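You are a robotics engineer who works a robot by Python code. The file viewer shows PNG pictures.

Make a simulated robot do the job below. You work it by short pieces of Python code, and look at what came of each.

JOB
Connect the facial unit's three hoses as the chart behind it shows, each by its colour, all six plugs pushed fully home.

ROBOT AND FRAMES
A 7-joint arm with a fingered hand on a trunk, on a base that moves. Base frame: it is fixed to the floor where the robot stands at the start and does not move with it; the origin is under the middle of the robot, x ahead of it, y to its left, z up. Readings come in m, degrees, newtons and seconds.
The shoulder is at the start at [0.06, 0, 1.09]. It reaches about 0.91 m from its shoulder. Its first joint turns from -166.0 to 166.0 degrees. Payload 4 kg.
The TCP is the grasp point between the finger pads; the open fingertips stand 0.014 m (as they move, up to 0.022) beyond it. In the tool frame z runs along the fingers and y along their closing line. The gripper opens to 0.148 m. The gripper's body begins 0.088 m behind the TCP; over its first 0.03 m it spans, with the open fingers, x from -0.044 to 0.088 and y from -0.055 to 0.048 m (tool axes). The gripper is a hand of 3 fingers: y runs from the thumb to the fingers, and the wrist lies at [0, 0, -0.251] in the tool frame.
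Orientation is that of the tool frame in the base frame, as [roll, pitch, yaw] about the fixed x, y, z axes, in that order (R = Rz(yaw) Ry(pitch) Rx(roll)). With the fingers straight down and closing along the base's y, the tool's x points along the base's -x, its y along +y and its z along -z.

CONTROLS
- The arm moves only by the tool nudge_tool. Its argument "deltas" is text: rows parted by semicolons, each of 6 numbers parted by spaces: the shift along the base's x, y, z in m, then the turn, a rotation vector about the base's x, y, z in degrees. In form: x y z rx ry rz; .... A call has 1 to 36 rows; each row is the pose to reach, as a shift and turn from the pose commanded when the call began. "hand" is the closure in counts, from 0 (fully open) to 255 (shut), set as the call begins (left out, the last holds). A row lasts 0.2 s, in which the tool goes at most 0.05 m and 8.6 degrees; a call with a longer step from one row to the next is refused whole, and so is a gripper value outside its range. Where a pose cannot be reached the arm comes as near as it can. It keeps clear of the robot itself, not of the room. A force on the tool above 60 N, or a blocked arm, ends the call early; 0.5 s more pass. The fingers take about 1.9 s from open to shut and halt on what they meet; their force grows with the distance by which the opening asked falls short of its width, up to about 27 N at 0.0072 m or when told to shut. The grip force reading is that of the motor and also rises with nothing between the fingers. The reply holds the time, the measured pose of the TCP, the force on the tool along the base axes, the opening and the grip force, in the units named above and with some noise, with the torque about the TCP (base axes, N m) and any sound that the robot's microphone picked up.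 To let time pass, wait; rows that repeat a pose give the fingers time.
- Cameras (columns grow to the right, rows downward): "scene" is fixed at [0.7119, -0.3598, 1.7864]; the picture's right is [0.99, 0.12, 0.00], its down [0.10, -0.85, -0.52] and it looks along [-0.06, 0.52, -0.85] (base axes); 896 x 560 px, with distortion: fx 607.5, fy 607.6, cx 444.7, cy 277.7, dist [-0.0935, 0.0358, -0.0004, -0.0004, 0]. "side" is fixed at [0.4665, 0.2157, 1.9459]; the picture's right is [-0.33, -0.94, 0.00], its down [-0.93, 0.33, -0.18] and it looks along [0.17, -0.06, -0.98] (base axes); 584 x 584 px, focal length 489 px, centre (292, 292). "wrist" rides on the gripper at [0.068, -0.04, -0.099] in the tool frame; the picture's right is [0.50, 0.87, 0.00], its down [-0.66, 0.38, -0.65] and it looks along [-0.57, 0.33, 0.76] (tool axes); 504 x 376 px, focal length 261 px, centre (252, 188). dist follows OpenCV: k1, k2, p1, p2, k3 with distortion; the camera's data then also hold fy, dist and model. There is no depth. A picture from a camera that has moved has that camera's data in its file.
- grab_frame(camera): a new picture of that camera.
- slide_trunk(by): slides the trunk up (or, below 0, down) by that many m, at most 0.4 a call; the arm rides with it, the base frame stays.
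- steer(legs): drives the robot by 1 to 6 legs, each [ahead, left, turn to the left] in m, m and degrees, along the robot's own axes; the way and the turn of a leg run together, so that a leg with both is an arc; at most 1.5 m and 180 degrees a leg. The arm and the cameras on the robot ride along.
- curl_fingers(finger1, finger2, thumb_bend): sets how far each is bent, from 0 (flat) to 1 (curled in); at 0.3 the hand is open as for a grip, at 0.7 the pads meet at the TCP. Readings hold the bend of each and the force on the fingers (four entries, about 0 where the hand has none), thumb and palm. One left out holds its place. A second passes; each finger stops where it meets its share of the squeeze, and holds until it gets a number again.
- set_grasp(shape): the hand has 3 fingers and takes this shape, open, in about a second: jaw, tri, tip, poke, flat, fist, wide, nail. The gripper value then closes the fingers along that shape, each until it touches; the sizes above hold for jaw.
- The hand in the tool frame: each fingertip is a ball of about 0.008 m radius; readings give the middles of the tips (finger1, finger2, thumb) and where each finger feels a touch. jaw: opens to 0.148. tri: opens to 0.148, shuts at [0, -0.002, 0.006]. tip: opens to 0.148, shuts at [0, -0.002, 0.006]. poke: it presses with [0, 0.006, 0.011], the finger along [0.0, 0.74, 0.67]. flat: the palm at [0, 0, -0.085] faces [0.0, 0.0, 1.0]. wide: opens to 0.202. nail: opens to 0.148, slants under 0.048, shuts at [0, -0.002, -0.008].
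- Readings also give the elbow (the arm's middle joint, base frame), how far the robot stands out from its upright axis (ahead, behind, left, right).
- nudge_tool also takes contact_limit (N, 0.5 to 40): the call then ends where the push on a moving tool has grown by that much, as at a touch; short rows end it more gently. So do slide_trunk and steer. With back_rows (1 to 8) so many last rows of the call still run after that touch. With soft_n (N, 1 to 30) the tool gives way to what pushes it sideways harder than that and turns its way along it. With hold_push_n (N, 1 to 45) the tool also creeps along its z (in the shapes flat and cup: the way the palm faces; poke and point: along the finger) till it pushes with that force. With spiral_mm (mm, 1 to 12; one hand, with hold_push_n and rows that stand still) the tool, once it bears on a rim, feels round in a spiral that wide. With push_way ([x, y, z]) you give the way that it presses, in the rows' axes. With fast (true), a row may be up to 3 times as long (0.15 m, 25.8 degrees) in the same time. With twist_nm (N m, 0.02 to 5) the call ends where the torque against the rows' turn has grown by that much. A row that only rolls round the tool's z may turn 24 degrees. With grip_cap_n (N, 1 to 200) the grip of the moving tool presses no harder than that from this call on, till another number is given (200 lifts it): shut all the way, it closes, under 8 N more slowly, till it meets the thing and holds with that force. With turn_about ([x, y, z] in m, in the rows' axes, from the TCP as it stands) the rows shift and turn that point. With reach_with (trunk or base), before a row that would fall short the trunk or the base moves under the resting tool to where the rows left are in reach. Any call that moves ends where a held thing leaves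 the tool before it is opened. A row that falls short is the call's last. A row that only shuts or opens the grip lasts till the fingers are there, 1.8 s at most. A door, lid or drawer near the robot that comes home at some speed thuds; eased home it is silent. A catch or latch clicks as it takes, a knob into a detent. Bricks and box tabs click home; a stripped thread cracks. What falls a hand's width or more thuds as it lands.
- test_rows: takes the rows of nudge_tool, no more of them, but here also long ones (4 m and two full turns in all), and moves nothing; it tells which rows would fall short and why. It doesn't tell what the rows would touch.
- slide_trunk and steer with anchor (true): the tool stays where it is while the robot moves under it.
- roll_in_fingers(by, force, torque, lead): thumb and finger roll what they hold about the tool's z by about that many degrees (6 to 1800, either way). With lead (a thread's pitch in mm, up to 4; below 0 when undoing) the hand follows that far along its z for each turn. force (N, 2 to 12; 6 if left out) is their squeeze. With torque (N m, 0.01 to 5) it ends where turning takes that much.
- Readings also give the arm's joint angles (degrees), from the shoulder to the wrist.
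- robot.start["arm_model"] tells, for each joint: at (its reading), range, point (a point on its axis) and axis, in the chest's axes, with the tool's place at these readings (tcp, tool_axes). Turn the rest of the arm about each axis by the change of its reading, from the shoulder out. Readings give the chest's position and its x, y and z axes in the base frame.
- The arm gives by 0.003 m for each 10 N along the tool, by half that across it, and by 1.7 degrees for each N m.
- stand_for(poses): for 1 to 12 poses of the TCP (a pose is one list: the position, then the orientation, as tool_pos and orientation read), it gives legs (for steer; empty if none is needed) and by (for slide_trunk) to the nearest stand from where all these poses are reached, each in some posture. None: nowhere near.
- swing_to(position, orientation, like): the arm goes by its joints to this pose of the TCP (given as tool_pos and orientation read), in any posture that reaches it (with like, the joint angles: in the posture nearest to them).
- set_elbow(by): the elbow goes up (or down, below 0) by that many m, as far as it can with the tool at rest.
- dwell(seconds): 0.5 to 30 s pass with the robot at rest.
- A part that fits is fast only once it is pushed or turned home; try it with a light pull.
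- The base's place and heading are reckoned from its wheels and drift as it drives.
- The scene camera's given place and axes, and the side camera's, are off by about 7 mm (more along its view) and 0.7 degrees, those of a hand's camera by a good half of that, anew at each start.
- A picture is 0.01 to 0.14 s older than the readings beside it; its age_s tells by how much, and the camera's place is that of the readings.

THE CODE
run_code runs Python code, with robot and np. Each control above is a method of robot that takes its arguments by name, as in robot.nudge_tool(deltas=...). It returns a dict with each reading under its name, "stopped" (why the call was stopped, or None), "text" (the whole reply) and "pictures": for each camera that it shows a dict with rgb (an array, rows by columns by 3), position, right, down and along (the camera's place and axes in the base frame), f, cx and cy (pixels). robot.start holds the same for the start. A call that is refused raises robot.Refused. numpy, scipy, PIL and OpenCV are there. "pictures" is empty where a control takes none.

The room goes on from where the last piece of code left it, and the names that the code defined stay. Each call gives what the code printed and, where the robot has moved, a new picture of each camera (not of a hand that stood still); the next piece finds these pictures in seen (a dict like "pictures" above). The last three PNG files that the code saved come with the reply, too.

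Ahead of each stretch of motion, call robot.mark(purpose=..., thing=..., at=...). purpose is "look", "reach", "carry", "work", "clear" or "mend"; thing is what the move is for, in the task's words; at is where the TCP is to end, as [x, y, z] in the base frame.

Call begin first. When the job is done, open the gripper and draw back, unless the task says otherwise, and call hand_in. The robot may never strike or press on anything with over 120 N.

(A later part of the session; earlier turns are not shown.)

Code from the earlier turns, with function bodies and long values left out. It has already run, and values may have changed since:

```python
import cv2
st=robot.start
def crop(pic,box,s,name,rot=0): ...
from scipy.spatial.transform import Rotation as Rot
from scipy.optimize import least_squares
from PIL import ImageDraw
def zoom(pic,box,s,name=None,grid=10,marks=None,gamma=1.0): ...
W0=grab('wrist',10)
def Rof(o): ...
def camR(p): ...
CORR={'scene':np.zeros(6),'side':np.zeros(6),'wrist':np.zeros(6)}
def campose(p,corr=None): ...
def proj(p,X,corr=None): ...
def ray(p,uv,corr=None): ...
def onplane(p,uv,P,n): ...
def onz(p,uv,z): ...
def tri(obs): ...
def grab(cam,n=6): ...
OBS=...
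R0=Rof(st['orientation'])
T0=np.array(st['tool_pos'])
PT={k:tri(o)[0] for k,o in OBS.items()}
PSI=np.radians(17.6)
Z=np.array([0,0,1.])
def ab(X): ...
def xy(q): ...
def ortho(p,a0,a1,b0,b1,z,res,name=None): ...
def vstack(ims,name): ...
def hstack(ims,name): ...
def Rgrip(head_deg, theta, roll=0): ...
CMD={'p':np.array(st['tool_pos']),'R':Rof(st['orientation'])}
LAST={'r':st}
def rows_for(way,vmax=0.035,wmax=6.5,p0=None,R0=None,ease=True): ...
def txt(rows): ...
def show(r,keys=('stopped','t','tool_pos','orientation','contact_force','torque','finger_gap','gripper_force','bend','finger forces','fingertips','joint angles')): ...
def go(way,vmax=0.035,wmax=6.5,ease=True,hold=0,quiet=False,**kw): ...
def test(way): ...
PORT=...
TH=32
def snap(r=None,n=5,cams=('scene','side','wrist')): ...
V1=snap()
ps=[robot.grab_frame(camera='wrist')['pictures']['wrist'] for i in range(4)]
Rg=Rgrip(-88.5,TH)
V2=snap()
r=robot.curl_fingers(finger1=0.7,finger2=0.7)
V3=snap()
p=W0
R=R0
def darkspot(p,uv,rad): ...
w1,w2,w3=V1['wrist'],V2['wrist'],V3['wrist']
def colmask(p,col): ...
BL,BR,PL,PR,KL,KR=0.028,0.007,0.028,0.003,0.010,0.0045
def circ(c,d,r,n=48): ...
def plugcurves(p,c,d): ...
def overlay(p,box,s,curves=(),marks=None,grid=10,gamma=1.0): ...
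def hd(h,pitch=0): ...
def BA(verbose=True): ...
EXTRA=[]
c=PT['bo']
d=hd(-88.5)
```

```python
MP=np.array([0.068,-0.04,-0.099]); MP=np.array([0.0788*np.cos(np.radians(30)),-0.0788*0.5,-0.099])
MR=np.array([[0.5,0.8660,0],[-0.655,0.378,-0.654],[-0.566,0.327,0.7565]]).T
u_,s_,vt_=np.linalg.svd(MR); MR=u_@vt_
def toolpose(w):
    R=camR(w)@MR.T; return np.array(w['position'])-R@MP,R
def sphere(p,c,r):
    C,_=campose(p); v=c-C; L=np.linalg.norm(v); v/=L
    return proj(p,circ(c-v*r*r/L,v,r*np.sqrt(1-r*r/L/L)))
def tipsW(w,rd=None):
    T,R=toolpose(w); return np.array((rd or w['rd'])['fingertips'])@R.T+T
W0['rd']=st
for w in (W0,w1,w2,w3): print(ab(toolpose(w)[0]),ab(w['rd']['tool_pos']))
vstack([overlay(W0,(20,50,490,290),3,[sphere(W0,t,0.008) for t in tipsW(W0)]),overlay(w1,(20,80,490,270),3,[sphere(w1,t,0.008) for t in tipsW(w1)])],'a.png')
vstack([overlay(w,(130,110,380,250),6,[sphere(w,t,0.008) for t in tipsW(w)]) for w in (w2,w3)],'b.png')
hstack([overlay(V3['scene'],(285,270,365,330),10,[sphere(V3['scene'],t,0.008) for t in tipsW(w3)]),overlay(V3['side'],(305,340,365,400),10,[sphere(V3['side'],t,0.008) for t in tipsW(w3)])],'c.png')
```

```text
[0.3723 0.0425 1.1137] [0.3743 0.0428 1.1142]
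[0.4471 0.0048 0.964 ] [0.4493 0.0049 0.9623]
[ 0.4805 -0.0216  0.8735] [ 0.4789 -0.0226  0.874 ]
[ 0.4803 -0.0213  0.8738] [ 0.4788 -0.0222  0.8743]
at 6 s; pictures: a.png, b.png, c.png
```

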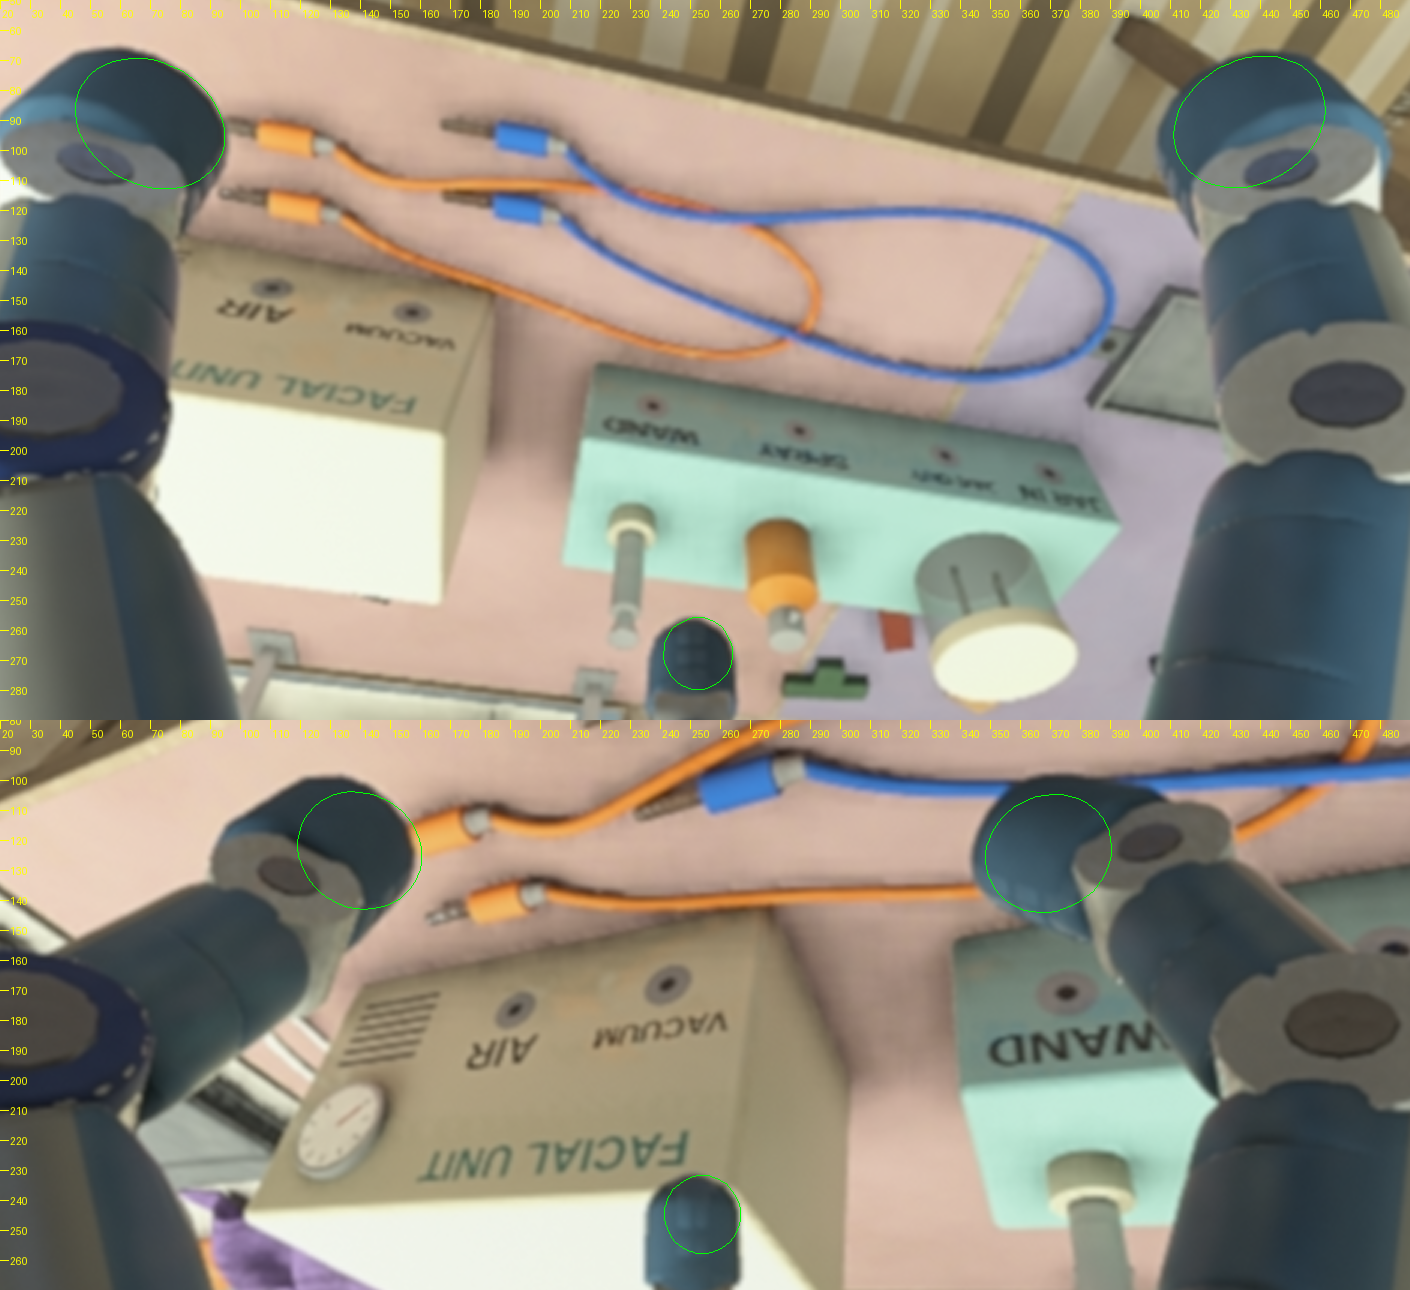

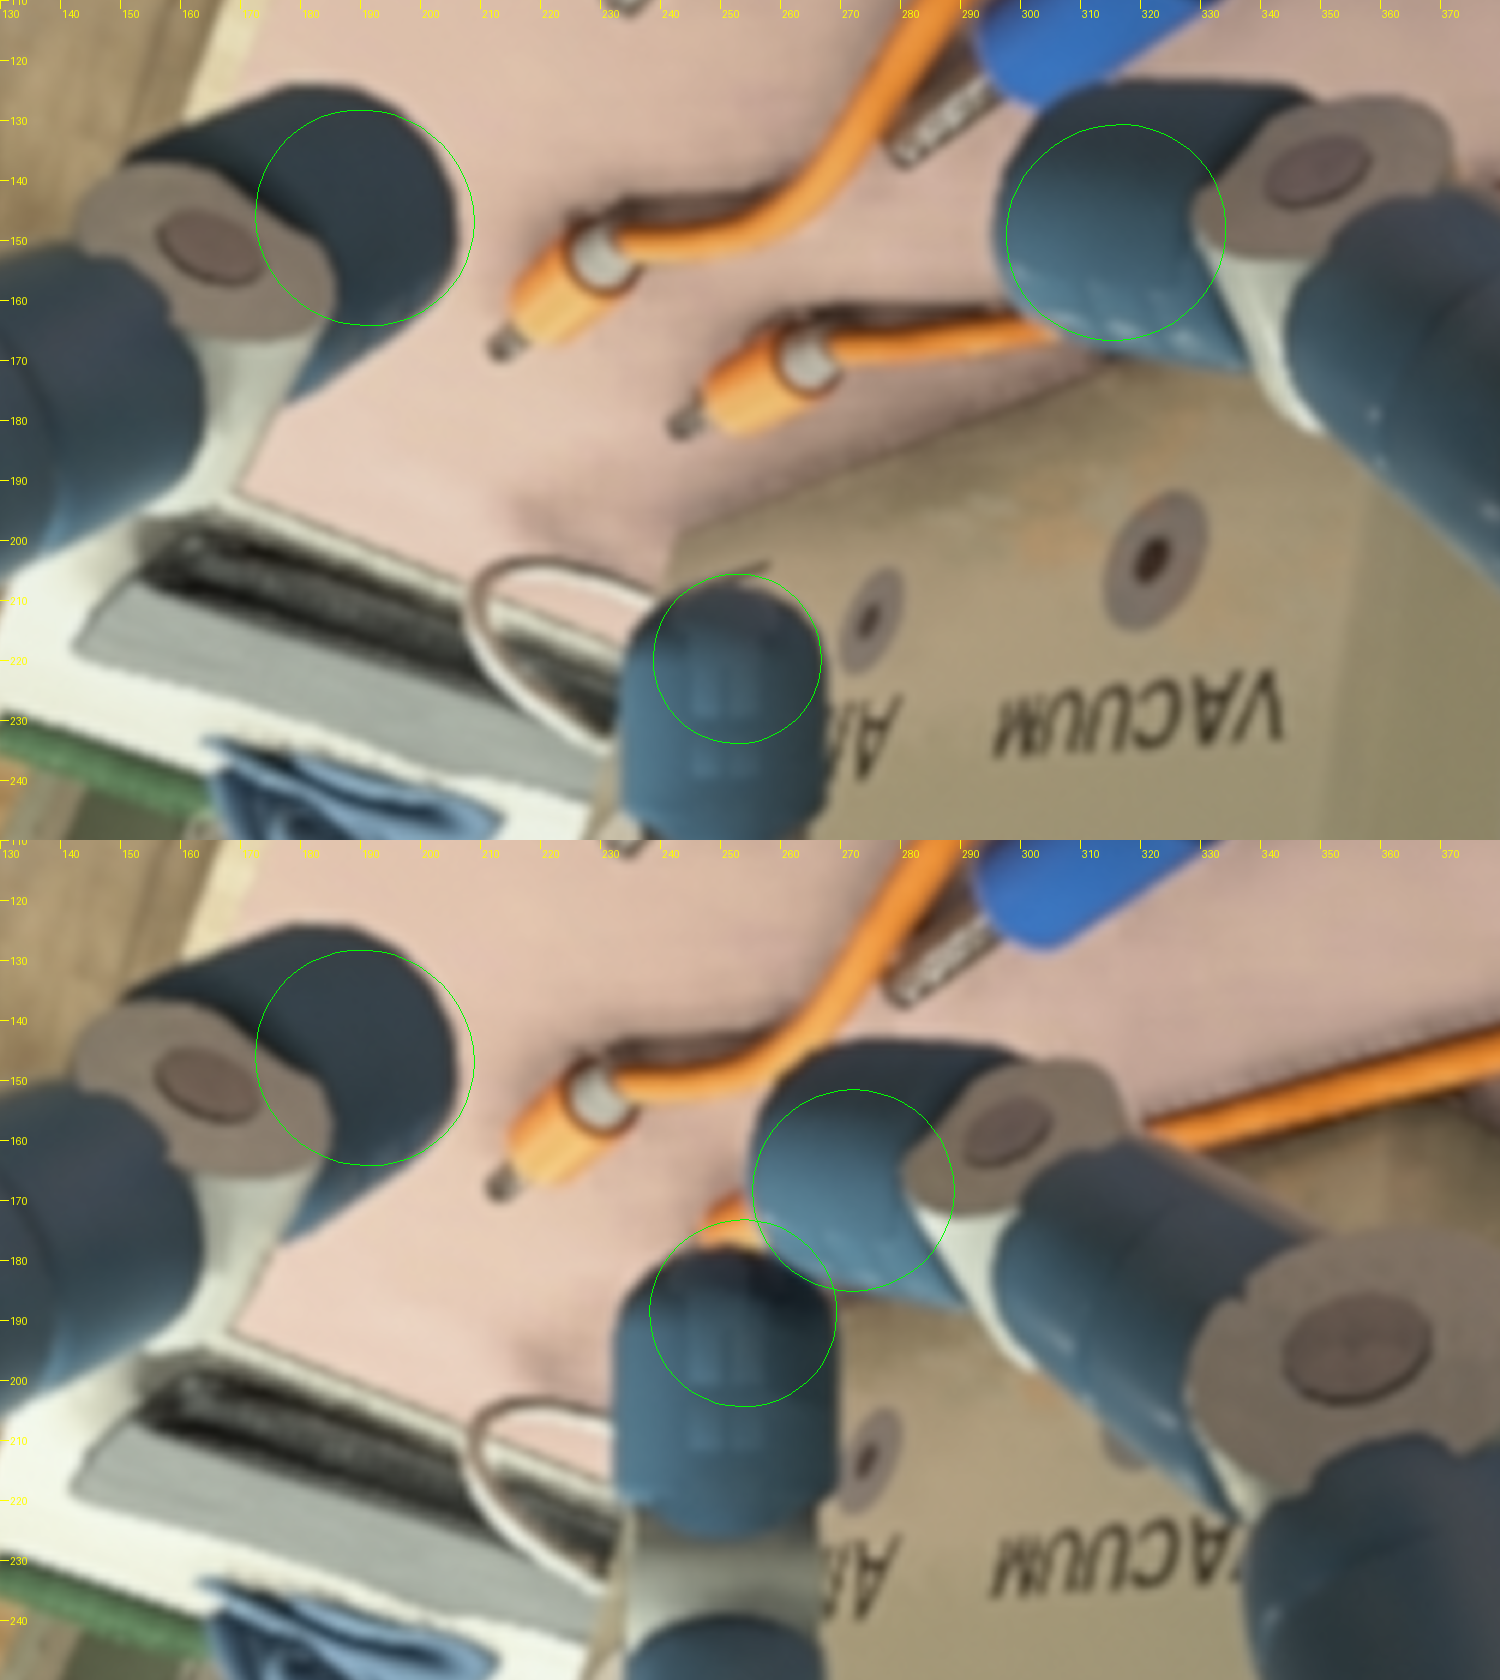

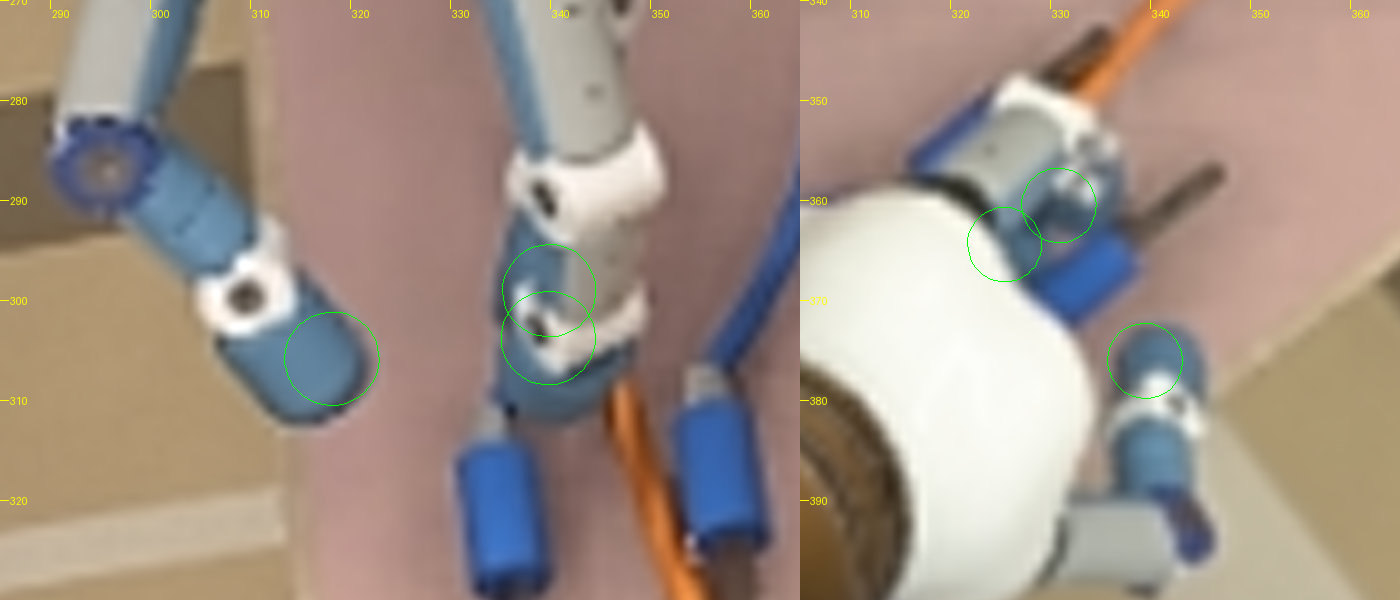

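```python
def planecon(c,P):
    o=[]
    for w in (w2,w3):
        T,R=toolpose(w)
        for q in ([-0.02*0.866,0.01,0.0],[-0.04*0.866,0.02,-0.06]):
            o.append((proj(w,T+R@np.array(q),c)[0]-250.5)/0.5)
    return np.array(o)
EXTRA=[planecon]
BA(False)
def sdist(h,pts):
    h=h.astype(float); e=np.diff(h,axis=0); L=np.linalg.norm(e,axis=1); k=L>1e-6; e=e[k]/L[k,None]; h0=h[:-1][k]
    n=np.c_[e[:,1],-e[:,0]]; cen=h0.mean(0); n*=np.sign(((h0-cen)*n).sum(1))[:,None]
    return np.array([((np.array(q)-h0)*n).sum(1).max() for q in pts])
def hull(p,c,d,s0,s1,r):
    from scipy.spatial import ConvexHull
    uv=proj(p,np.vstack([circ(c+s0*d,d,r)[:-1],circ(c+s1*d,d,r)[:-1]])); v=ConvexHull(uv).vertices
    return uv[np.r_[v,v[0]]]
def px(pts,o,s,off=(0,0)): return [((u-off[0])/s+o[0],(v-off[1])/s+o[1]) for u,v in pts]
data=[(w2,'b',px([(975,125),(900,228),(845,310),(839,350),(860,398),(900,435),(930,443),(960,432),(1040,345),(1120,245),(1133,205),(1010,105)],(220,35),7,(700,0))),
(w2,'p',px([(835,412),(775,500),(895,440),(825,530),(790,541)],(220,35),7,(700,0))),
(w1,'b',px([(260,197),(340,166),(420,138),(305,300),(390,270),(460,240),(249,220),(270,278),(468,215)],(200,35),7)),
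(w1,'p',px([(100,297),(200,258),(110,332),(230,290),(92,315)],(200,35),7))]
def f(x):
    c=xy(x[:3]); d=hd(x[3],x[4]); bl,br,pl,pr=x[5:]
    return np.concatenate([sdist(hull(p,c,d,*((-bl/2,bl/2,br) if k=='b' else (bl/2,bl/2+pl,pr))),pts) for p,k,pts in data])
s=least_squares(f,[0.467,-0.03,0.81,-88.5,0,0.027,0.007,0.028,0.003],x_scale=[1e-3]*3+[1,1]+[1e-3]*4); print(s.x,np.round(s.fun,1)); print(ab(PT['bo']))
# knuckle of the front finger
for nm,o in [('knuckle',[(V3['scene'],(344,287.5)),(V3['side'],(328.5,351.5)),(w3,(250.5,298))]),('distal',[(V3['scene'],(343,303)),(V3['side'],(333.5,356)),(w3,(250.5,232))])]:
    X,rr=tri(o); T,R=toolpose(w3); print(nm,R.T@(X-T),np.round(rr,1))
```

```text
scene [ 1.9604 -0.9011  4.4736] [-0.232  -0.2788  0.1163] sd [3.8735 3.2191 3.8688]
side [0.0957 3.3832 2.954 ] [0.1039 0.2625 0.2407] sd [4.1696 3.858  3.9199]
wrist [ 0.7727 -2.3598  2.4308] [ 0.0627 -0.1547  0.0469] sd [0.5016 2.9335 1.3267]
VAC [ 0.5672 -0.0775  0.8407] [1.  0.8 2.9] [-0.   0.1  0.2  0.6 -0.1 -0.4]
AIR [ 0.5671 -0.152   0.8407] [0.9 0.9 2.9] [ 0.   0.   0.1  0.5 -0.2 -0.4]
WAND [0.6058 0.0664 0.8403] [1.4 1.  3. ] [-0.1 -0.   0.1  0. ]
SPRAY [0.6062 0.1611 0.84  ] [1.6 1.4 3. ] [-0.1 -0.1  0.   0.1]
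JOUT [0.6066 0.2607 0.8403] [1.9 1.7 3. ] [-0.  0.]
JIN [0.6068 0.335  0.8404] [2.2 2.  3. ] [ 0. -0.]
[  0.4696  -0.0297   0.8073 -88.8609   0.2446   0.0248   0.0072   0.0281   0.0028] [-0.5  0.1  0.  -0.2 -0.2  0.6  0.9  0.3  0.4 -0.2  0.4 -1.  -0.  -0.5  0.5  0.8  0.5  0.7  0.8  0.6 -1.1 -1.2 -0.4  0.  -1.2  1.   0.2  0.5 -1.1
 -1.  -0.3]
[ 0.4679 -0.0287  0.8109]
knuckle [-0.0358  0.0207 -0.0363] [0.6 0.9 0.5 1.5 0.2 0.2]
distal [-0.0249  0.0138 -0.0066] [ 0.7 -1.2 -1.2 -1.5 -0.7 -0.4]
at 6 s; pictures: none, as the robot has not moved
```

```python
BL,BR,PL,PR,KL,KR=0.0255,0.007,0.028,0.0028,0.010,0.005
F1=np.array([0.008,0.005,0.006]);F2=np.array([-0.008,0.005,0.006]);TB=np.array([0,-0.0328,0.0063])
ZT=0.802
def grasp_pose(c,head,theta=32,roll=6,preyaw=-5,gap=0.002,back=0.0010,zt=None):
    # finger1's ball sits beside the body's rear edge, on the table
    R=Rgrip(head+preyaw,theta,roll); d=hd(head); l=np.cross(Z,d)
    f1=np.array([c[0],c[1],(zt or ZT)+0.008])-d*(BL/2+back)+l*(0.015+gap)
    T=f1-R@F1
    return T,R
c=xy([0.4692,-0.0295,0.809]); head=-88.8
T,R=grasp_pose(c,head)
d=hd(head); l=np.cross(Z,d)
for nm,q in (('f1',F1),('f2',F2),('th',TB),('kn',[-0.036,0.021,-0.036]),('dist',[-0.019,0.011,-0.010]),('cam',MP)):
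    X=T+R@np.array(q)-c; print(nm,np.array([X@d,X@l,X[2]]))
print(ab(T))
robot.mark(purpose='reach',thing='blue hose plug',at=list(T))
r=go([(T+Z*0.011,R)],vmax=0.02)
V4=snap(); w=V4['wrist']; print(ab(toolpose(w)[0]))
overlay(w,(120,60,380,260),6,plugcurves(w,c,d)+[sphere(w,t,0.008) for t in tipsW(w)]).save('a.png')
```

```text
f1 [-0.0138  0.017   0.001 ]
f2 [-0.0003  0.0149  0.0094]
th [-0.0101 -0.0215  0.001 ]
kn [0.0021 0.0254 0.0613]
dist [0.0009 0.0188 0.0294]
cam [-0.1244 -0.0236  0.0532]
[ 0.4797 -0.0186  0.8188]
t: 7.5
tool_pos: [0.4637, 0.1262, 0.8283]
orientation: [173.1, 31.9, 100.1]
contact_force: [-0.2, 0.1, 0.5]
torque: [0.03, 0.02, 0.05]
finger_gap: 0.0222
gripper_force: 0.0
shape: fingers
bend: [0.69, 0.7, 0.56]
finger forces: [0.0, 0.0, 0.0, 0.0, 0.1, 0.0]
fingertips: [[0.0083, 0.0043, 0.0064], [-0.0071, 0.0038, 0.0066], [0.0, -0.0328, 0.0063]]
joint angles: [-77.6, 61.7, -55.1, 111.1, 26.3, 36.3, 3.7]
elbow: [0.1561, 0.2932, 1.2309]
joints allow a turn about the tool's z of: [200.0, -240.0]
trunk travel left (down, up): [-0.525, 0.065]
robot x, y, heading: [0.0026, 0.0004, 0.0]
stands out: [0.495, 0.285, 0.368, 0.261]
chest position: [-0.0004, -0.0009, 1.096]
chest axes: [[1.0, 0.0, 0.0], [0.0, 1.0, -0.0002], [0.0, 0.0002, 1.0]]
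TCP ab [ 0.4802 -0.0199  0.8283]
[ 0.4787 -0.0189  0.8284]
at 7 s; pictures: scene, wrist, side, a.png
```

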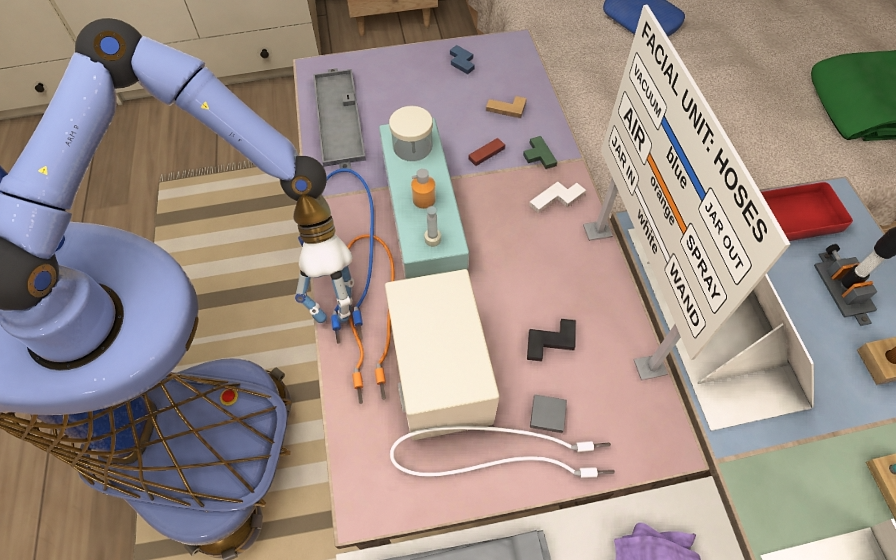

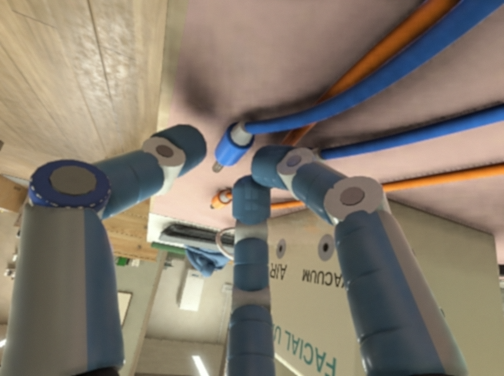

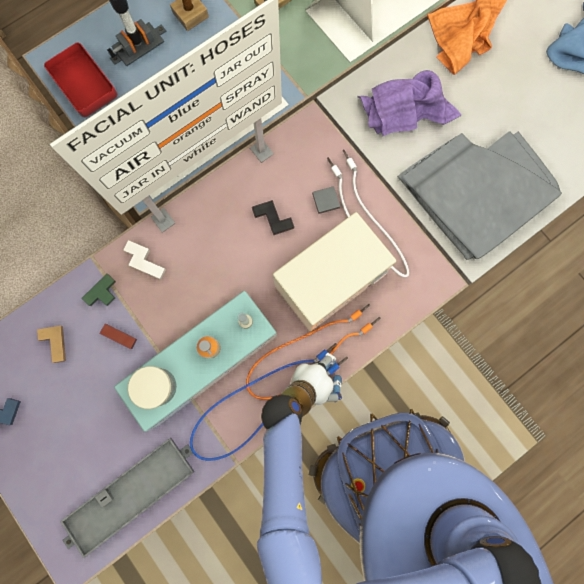

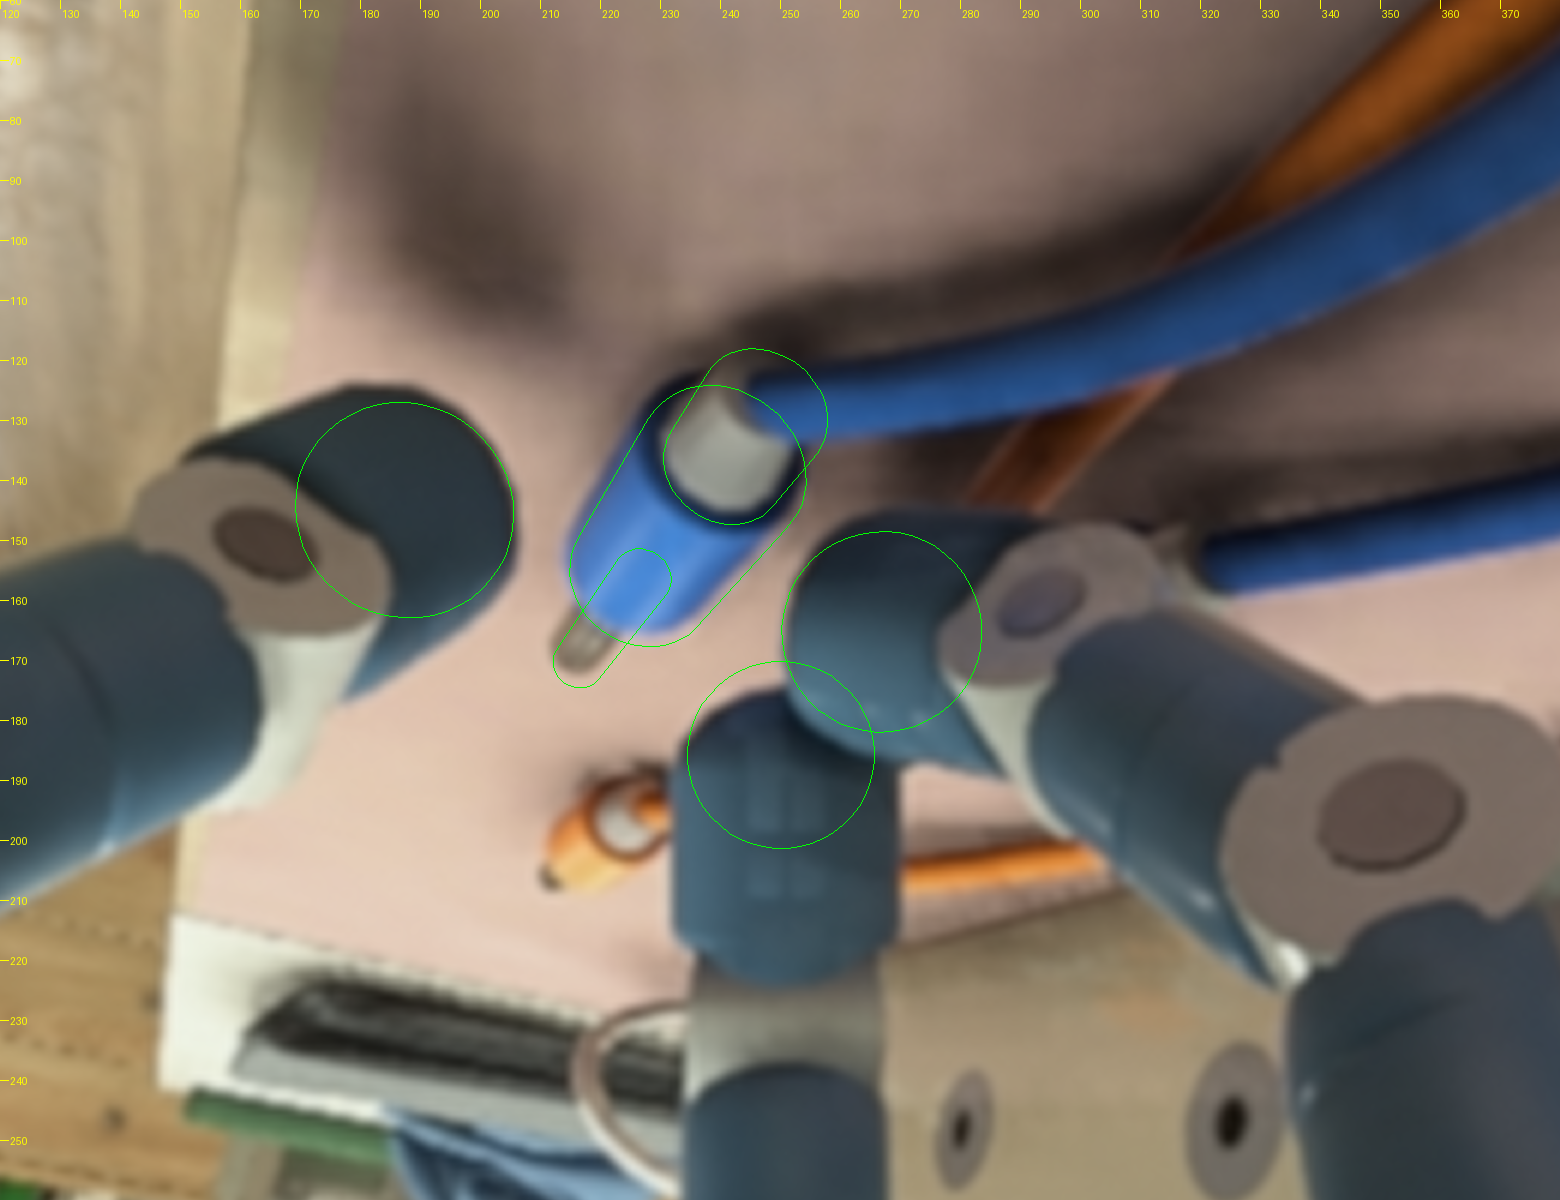

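```python
w4=V4['wrist']
OBS['VAC'].append((w4,darkspot(w4,(325,247),6))); OBS['AIR'].append((w4,darkspot(w4,(280.3,248),4)))
BA(False)
def line(dv,step):
    n=max(1,int(np.ceil(np.linalg.norm(dv)/step-1e-6))); return np.array([np.r_[np.array(dv)*(i+1)/n,0,0,0] for i in range(n)])
def creep(dv,step=0.0015,limit=2.5,quiet=False,**kw):
    r=robot.nudge_tool(deltas=txt(line(dv,step)),contact_limit=limit,**kw); LAST['r']=r
    if r['stopped']: CMD['p']=np.array(r['tool_pos']); CMD['R']=Rof(r['orientation'])
    else: CMD['p']=CMD['p']+dv
    if not quiet: show(r)
    return r
r=creep(-Z*0.017,0.0012,2.0)
V5=snap(); w=V5['wrist']; print(ab(toolpose(w)[0])); print(ab(tipsW(w)))
overlay(w,(120,60,380,260),6,plugcurves(w,c,d)+[sphere(w,t,0.008) for t in tipsW(w)]).save('a.png')
```

```text
scene [3.837  1.5854 3.4351] [-0.241  -0.4516 -0.1403] sd [4.1638 3.2487 3.476 ]
side [0.8619 5.0918 1.8123] [ 0.0577  0.2138 -0.0679] sd [4.1607 4.0298 3.5309]
wrist [-0.1012 -9.3162  3.1648] [-0.0385  0.1817 -0.1749] sd [0.4352 2.8491 1.3637]
VAC [ 0.5656 -0.0772  0.8335] [0.7 0.8 2.8] [ 0.   0.1  0.   0.3 -0.3 -0.9  0.2  0. ]
AIR [ 0.5659 -0.1523  0.8332] [0.7 0.9 2.7] [ 0.  -0.  -0.   0.1 -0.4 -1.1  0.2  0.2]
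WAND [0.6038 0.068  0.833 ] [1.1 0.9 2.9] [-0.  0.  0.  0.]
SPRAY [0.6037 0.1634 0.8327] [1.3 1.2 3. ] [ 0.  -0.1  0.   0.1]
JOUT [0.6035 0.2637 0.8331] [1.6 1.5 2.9] [-0.  0.]
JIN [0.6034 0.3388 0.8332] [1.8 1.8 2.9] [ 0. -0.]
t: 10.2
tool_pos: [0.4617, 0.1282, 0.824]
orientation: [173.2, 31.7, 100.2]
contact_force: [-1.0, 1.0, 1.2]
torque: [0.04, -0.01, -0.01]
finger_gap: 0.0224
gripper_force: 0.1
shape: fingers
bend: [0.69, 0.7, 0.56]
finger forces: [0.0, 0.0, 0.0, 0.1, 0.1, 0.1]
fingertips: [[0.0068, 0.0042, 0.0055], [-0.0071, 0.0038, 0.0066], [0.0, -0.0328, 0.0063]]
joint angles: [-77.3, 62.1, -54.5, 111.0, 26.4, 35.7, 3.9]
elbow: [0.1594, 0.2935, 1.2275]
joints allow a turn about the tool's z of: [200.0, -240.0]
trunk travel left (down, up): [-0.525, 0.065]
robot x, y, heading: [0.0026, 0.0004, 0.0]
stands out: [0.495, 0.285, 0.368, 0.261]
chest position: [-0.0003, -0.0009, 1.096]
chest axes: [[1.0, 0.0, -0.0001], [0.0, 1.0, -0.0002], [0.0001, 0.0002, 1.0]]
stopped in row 11: the force on the tool changed by as much as was asked; the commanded pose now lies on the row's line, as far along as the tool got
TCP ab [ 0.4789 -0.0174  0.824 ]
[ 0.4788 -0.018   0.8232]
[[ 0.484  -0.0154  0.8154]
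 [ 0.4822 -0.0277  0.8217]
 [ 0.4466 -0.0192  0.8146]]
at 10 s; pictures: scene, wrist, side, a.png
```

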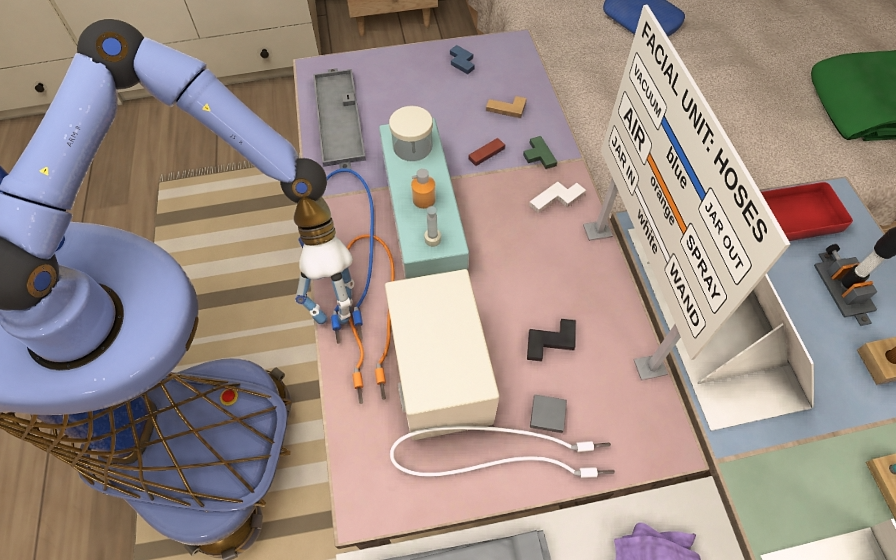

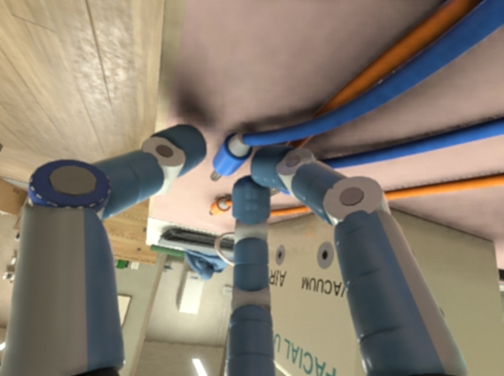

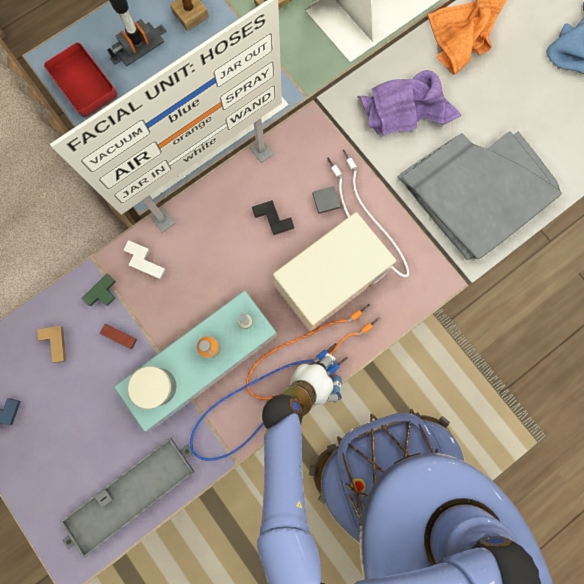

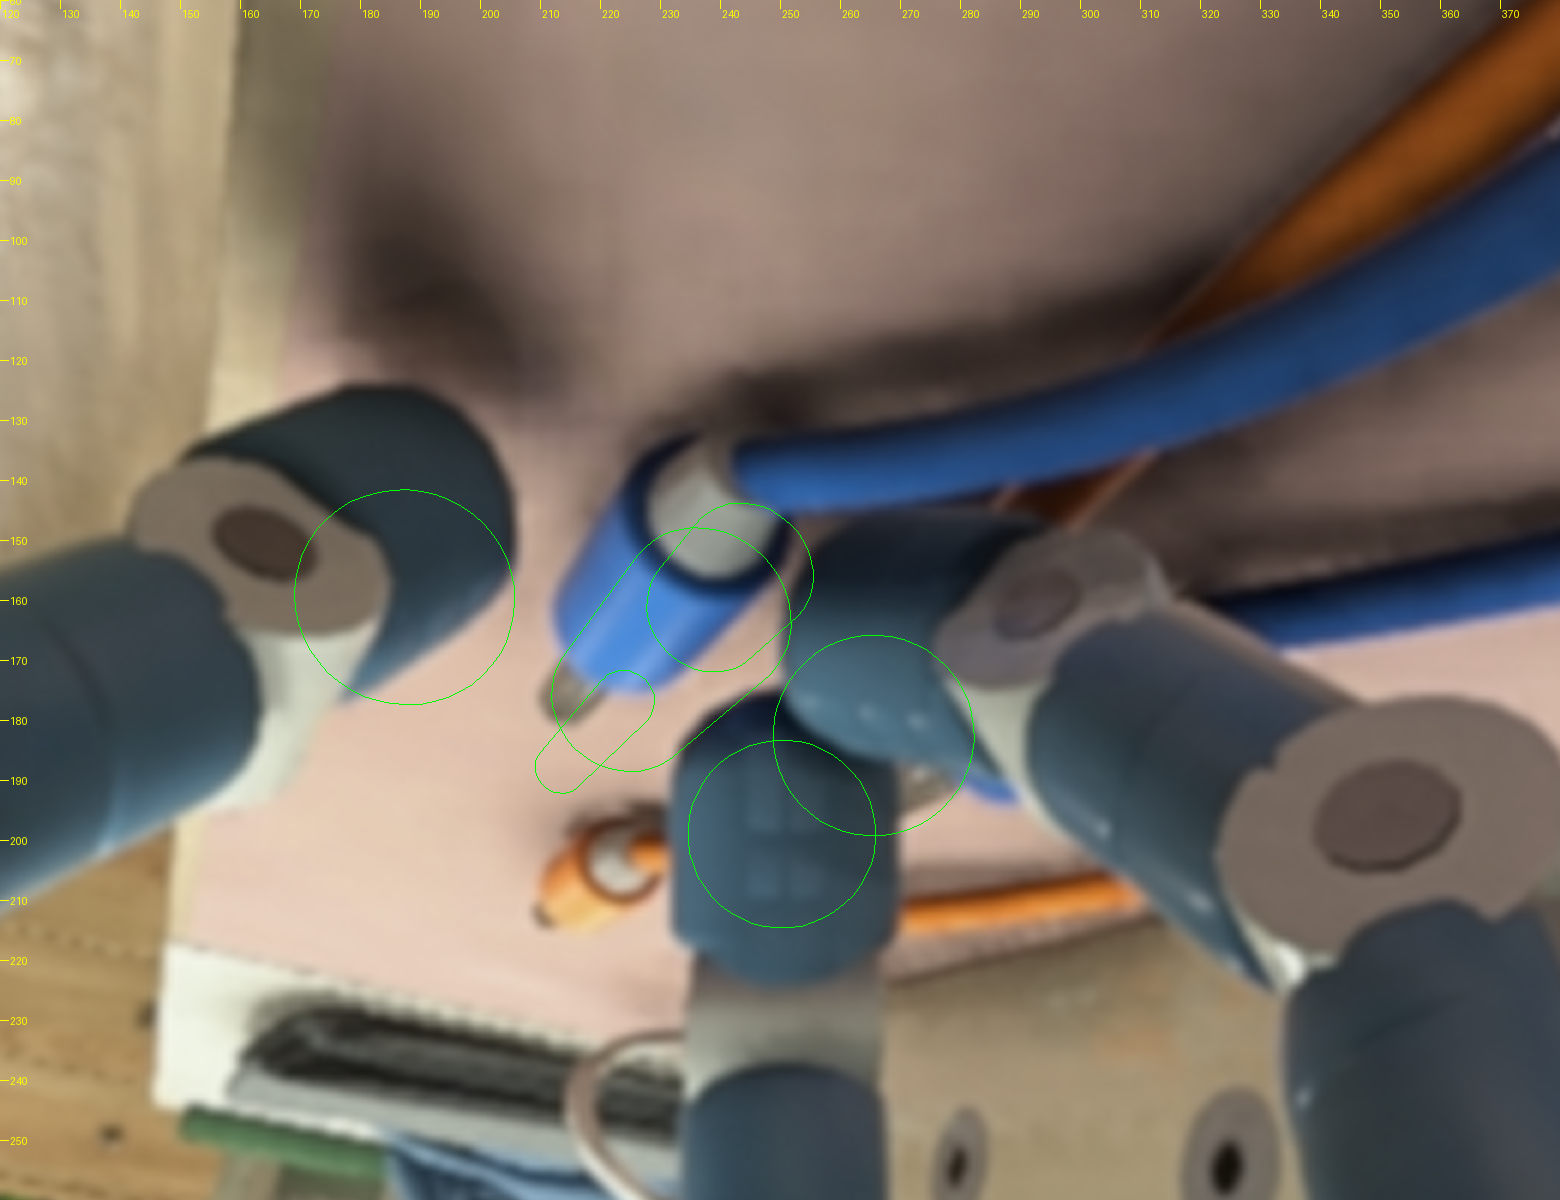

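```python
w5=V5['wrist']
OBS['VAC'].append((w5,darkspot(w5,(324.5,254.5),6))); OBS['AIR'].append((w5,darkspot(w5,(279.5,254),4)))
def campose(p,corr=None):
    cc=(corr or CORR); c=cc[p['cam']]
    R=camR(p); C=np.array(p['position'])+R@c[:3]; R=R@Rot.from_rotvec(c[3:6]).as_matrix()
    e=cc.get(id(p))
    if e is not None: C=C+e[:3]; R=Rot.from_rotvec(e[3:]).as_matrix()@R
    return C,R
def BA(verbose=False):
    keys=[k for k in OBS]
    views=list({id(p):p for k in keys for p,uv in OBS[k] if p['cam']=='wrist'}.keys())
    names=['scene','side','wrist']+views; n=6*len(names)
    x0=np.r_[np.concatenate([CORR.get(k,np.zeros(6)) for k in names]),np.concatenate([PT[k] for k in keys])]
    def res(x):
        c=dict(zip(names,x[:n].reshape(-1,6))); P=dict(zip(keys,x[n:].reshape(-1,3))); o=[]
        for cam,(sp,sr) in {'scene':(0.006,0.5),'side':(0.006,0.5),'wrist':(0.002,0.3)}.items():
            o+= [c[cam][:3]/np.array([sp,sp,sp*1.5]),c[cam][3:]/np.radians(sr)]
        for v in views: o+=[c[v][:3]/0.0007,c[v][3:]/np.radians(0.1)]
        for k in keys:
            for p,uv in OBS[k]:
                o.append((proj(p,P[k],c)-uv)/(0.2 if k in PORT else 0.5))
        for grp in (['u_pm','u_pp','u_mp','u_mm'],['t_pm','t_pp','t_mp','t_mm'],['bo','oo','oi','w1','w2'],list(PORT)):
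            z=np.array([P[k][2] for k in grp]); o.append((z-z.mean())/0.0005)
        e=P['t_pm']-P['t_mm']; nn=np.cross(e,Z); nn/=np.linalg.norm(nn)
        o.append(np.array([(P[k]-P['WAND'])@nn for k in ('SPRAY','JOUT','JIN')])/0.0002)
        o.append(np.array([(P['WAND']-P['t_mm'])@nn+0.0005,(P['VAC']-P['u_pm'])@nn+0.0005,(P['AIR']-P['VAC'])@nn])/0.0007)
        for f in EXTRA: o.append(f(c,P))
        return np.concatenate(o)
    s=least_squares(res,x0,x_scale=1e-3,max_nfev=15); x=s.x
    CORR.update(dict(zip(names,x[:n].reshape(-1,6)))); PT.update(dict(zip(keys,x[n:].reshape(-1,3))))
    cov=np.linalg.inv(s.jac.T@s.jac); sd=np.sqrt(np.diag(cov))
    for i,cam in enumerate(names):
        if i<3 or verbose: print(cam,CORR[cam][:3]*1000,np.degrees(CORR[cam][3:]),'sd',sd[6*i:6*i+3]*1000)
    for i,k in enumerate(keys):
        if verbose or k in PORT: print(k,ab(PT[k]),np.round(sd[n+3*i:n+3+3*i]*1000,1),np.round(np.concatenate([proj(p,PT[k])-uv for p,uv in OBS[k]]),1))
def toolpose(w):
    R=camR(w)@MR.T; T=np.array(w['position'])-R@MP
    e=CORR.get(id(w))
    if e is not None:
        dR=Rot.from_rotvec(e[3:]).as_matrix(); C=np.array(w['position']); T=C+e[:3]+dR@(T-C); R=dR@R
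    return T,R
def projT(q,c=None):
    c=(c or CORR)['wrist']; C=MP+MR@c[:3]; R=MR@Rot.from_rotvec(c[3:]).as_matrix(); v=(np.asarray(q)-C)@R
    return np.stack([260.8*v[...,0]/v[...,2]+251.5,260.8*v[...,1]/v[...,2]+187.5],-1)
def planecon(c,P):
    o=[(projT(np.array(q),c)[0]-250.5)/0.4 for q in ([-0.02*0.866,0.01,0.0],[-0.04*0.866,0.02,-0.06])]
    o+=list((projT(np.array([0,-0.0345,0.0055]),c)-np.array([185.5,145]))/2.0)
    o+=list((projT(np.array([0.009,0.0052,0.005]),c)-np.array([270,165]))/2.0)
    o+=list((projT(np.array([-0.0088,0.005,0.005]),c)-np.array([250.5,193]))/2.0)
    return np.array(o)
EXTRA=[planecon]
BA(True); print(planecon(CORR,PT))
s=least_squares(f,[0.467,-0.03,0.81,-88.5,0,0.027,0.007,0.028,0.003],x_scale=[1e-3]*3+[1,1]+[1e-3]*4); print(s.x,np.round(s.fun,1))
c=xy(s.x[:3]); w=w5
overlay(w,(150,90,380,230),6,plugcurves(w,c,d)+[sphere(w,t,0.008) for t in tipsW(w)],gamma=0.6).save('a.png')
hstack([overlay(V5['scene'],(295,280,375,350),10,[sphere(V5['scene'],t,0.008) for t in tipsW(w)]),overlay(V5['side'],(305,335,365,405),10,[sphere(V5['side'],t,0.008) for t in tipsW(w)])],'b.png')
print(ab(tipsW(w)))
```

```text
scene [ 3.5492 -2.0396  3.2553] [-0.2366 -0.3936  0.0124] sd [3.534  2.8219 3.9164]
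side [-0.2589  3.4361  0.8078] [0.0666 0.2466 0.0942] sd [3.8982 3.3842 3.8818]
wrist [ 0.3093 -2.0356  1.1383] [ 0.1355  0.0278 -0.079 ] sd [0.4629 0.6313 1.1665]
139814304105920 [-0.0053 -0.0711  0.0455] [ 0.0375  0.0215 -0.0262] sd [0.5992 0.6371 0.624 ]
139814312807552 [0.2141 0.2863 0.2605] [-0.0579  0.0006  0.0259] sd [0.5699 0.5476 0.4947]
139814625124992 [-0.3774 -0.2641 -0.2851] [ 0.0261  0.035  -0.0535] sd [0.5951 0.5313 0.5047]
139814312757440 [0.3665 0.179  0.0778] [-0.0545 -0.0256  0.0667] sd [0.6083 0.5436 0.4961]
139814299164224 [-0.2007 -0.1878 -0.0833] [ 0.0152  0.011  -0.0292] sd [0.6094 0.5432 0.5018]
u_pm [ 0.5674 -0.0378  0.9328] [1.  1.  1.2] [ 0.1 -0.2 -0.1  0.5 -0.4  0.2]
u_pp [ 0.705  -0.0372  0.9336] [1.4 1.2 1.1] [ 0.2  0.2 -0.1 -0.2 -0.2 -0.3  0.3 -0.6]
u_mp [ 0.7054 -0.2642  0.9331] [1.7 1.6 1.2] [ 0.1  0.2 -0.2  0.3]
u_mm [ 0.5683 -0.2644  0.9324] [1.3 1.4 1.1] [ 0.2 -0.2 -0.   0.4 -0.3  0.6]
t_mm [0.606  0.0288 0.8778] [1.1 1.  1.2] [-0.4 -0.1  0.1  0.   0.2 -0.1 -0.1  0.5]
t_mp [0.7236 0.0286 0.8785] [1.6 1.4 1.2] [ 0.3  0.2  0.  -0.  -0.2 -0.2  0.3 -0.3]
t_pm [0.6064 0.3738 0.8782] [1.9 2.1 1.3] [-0.2  0.2 -0.  -0.2  0.2  0. ]
t_pp [0.7221 0.3747 0.8782] [2.2 2.3 1.3] [-0.1  0.1 -0.1 -0. ]
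bo [ 0.4672 -0.0282  0.8113] [1.  1.  1.6] [-0.3 -0.2  0.2 -0.2 -0.   0.2]
bi [ 0.5075 -0.0271  0.8113] [1.1 1.1 2. ] [-0.1  0.   0.2 -0.3  0.2  0. ]
oo [ 0.4933 -0.147   0.8114] [1.1 1.1 1.6] [-0.3  0.2  0.3 -0.3  0.3  0.3]
oi [ 0.5326 -0.1464  0.8116] [1.2 1.1 1.6] [-0.   0.3 -0.  -0.2  0.3 -0.1]
bo_t [ 0.4684 -0.07    0.809 ] [1.1 1.  2. ] [ 0.2 -0.3 -0.2  0.  -0.3 -0.3]
bi_t [ 0.5087 -0.0687  0.8094] [1.6 1.1 3.1] [-0.2  0.1 -0.1 -0. ]
oo_t [ 0.494  -0.1885  0.808 ] [1.3 1.4 2.9] [ 0.1 -0.   0.1  0.1]
oi_t [ 0.5334 -0.1884  0.8079] [1.3 1.2 1.8] [ 0.2 -0.2  0.1  0.1 -0.1 -0.2]
w1 [ 0.842  -0.3316  0.8114] [2.4 2.1 1.6] [ 0.  -0.   0.1  0. ]
w2 [ 0.8348 -0.3729  0.8114] [2.5 2.1 1.6] [-0.1 -0.   0.  -0.2]
w1_t [ 0.8837 -0.3361  0.8104] [2.6 2.2 3.2] [-0.  0. -0. -0.]
w2_t [ 0.876  -0.3797  0.8112] [2.7 2.3 3.3] [ 0. -0.  0.  0.]
lid [0.665  0.2991 0.9513] [1.8 1.9 1.7] [-0.   0.1 -0.1  0.1 -0.1  0.1]
spray [0.665  0.1621 0.9557] [1.5 1.5 1.5] [ 0.2 -0.1  0.2  0.1  0.  -0.1]
wand [0.6643 0.0678 0.9678] [1.4 1.3 1.4] [-0.2 -0.1 -0.2 -0.3 -0.  -0.1]
screw [0.5218 0.3443 0.806 ] [1.8 2.2 2.3] [ 0.1 -0.   0.1  0.2 -0.1  0. ]
VAC [ 0.5669 -0.0769  0.8407] [0.9 0.9 0.9] [ 0.   0.1  0.   0.1  0.   0.  -0.  -0.1 -0.   0. ]
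AIR [ 0.5671 -0.1517  0.8404] [0.9 1.1 1. ] [-0.  -0.   0.  -0.1 -0.  -0.1  0.1  0.2 -0.  -0. ]
WAND [0.6052 0.0676 0.8406] [1.1 1.  1. ] [-0.   0.1 -0.  -0.1]
SPRAY [0.6053 0.1625 0.8402] [1.3 1.3 1. ] [ 0.  -0.  -0.   0.1]
JOUT [0.6055 0.2622 0.8404] [1.5 1.6 1.1] [-0.  0.]
JIN [0.6056 0.3368 0.8405] [1.7 1.9 1.1] [ 0. -0.]
[ 0.586  -0.3218 -0.3513 -0.2629 -0.2938  0.8934  0.0574 -1.1985]
[  0.4686  -0.0288   0.8077 -88.5788   0.2424   0.0248   0.0072   0.0283   0.0027] [-0.2  0.4  0.4 -0.2 -0.3  0.3  0.5 -0.   0.2 -0.3  0.5 -0.6  0.4 -0.1  0.2  0.4  0.   0.1  0.2 -0.1 -0.4 -0.5 -0.6  0.3 -0.6  0.7 -0.4 -0.1 -0.4
 -0.4 -0. ]
[[ 0.4837 -0.0156  0.8153]
 [ 0.4818 -0.0278  0.8216]
 [ 0.4463 -0.0193  0.8144]]
at 10 s; pictures: a.png, b.png
```

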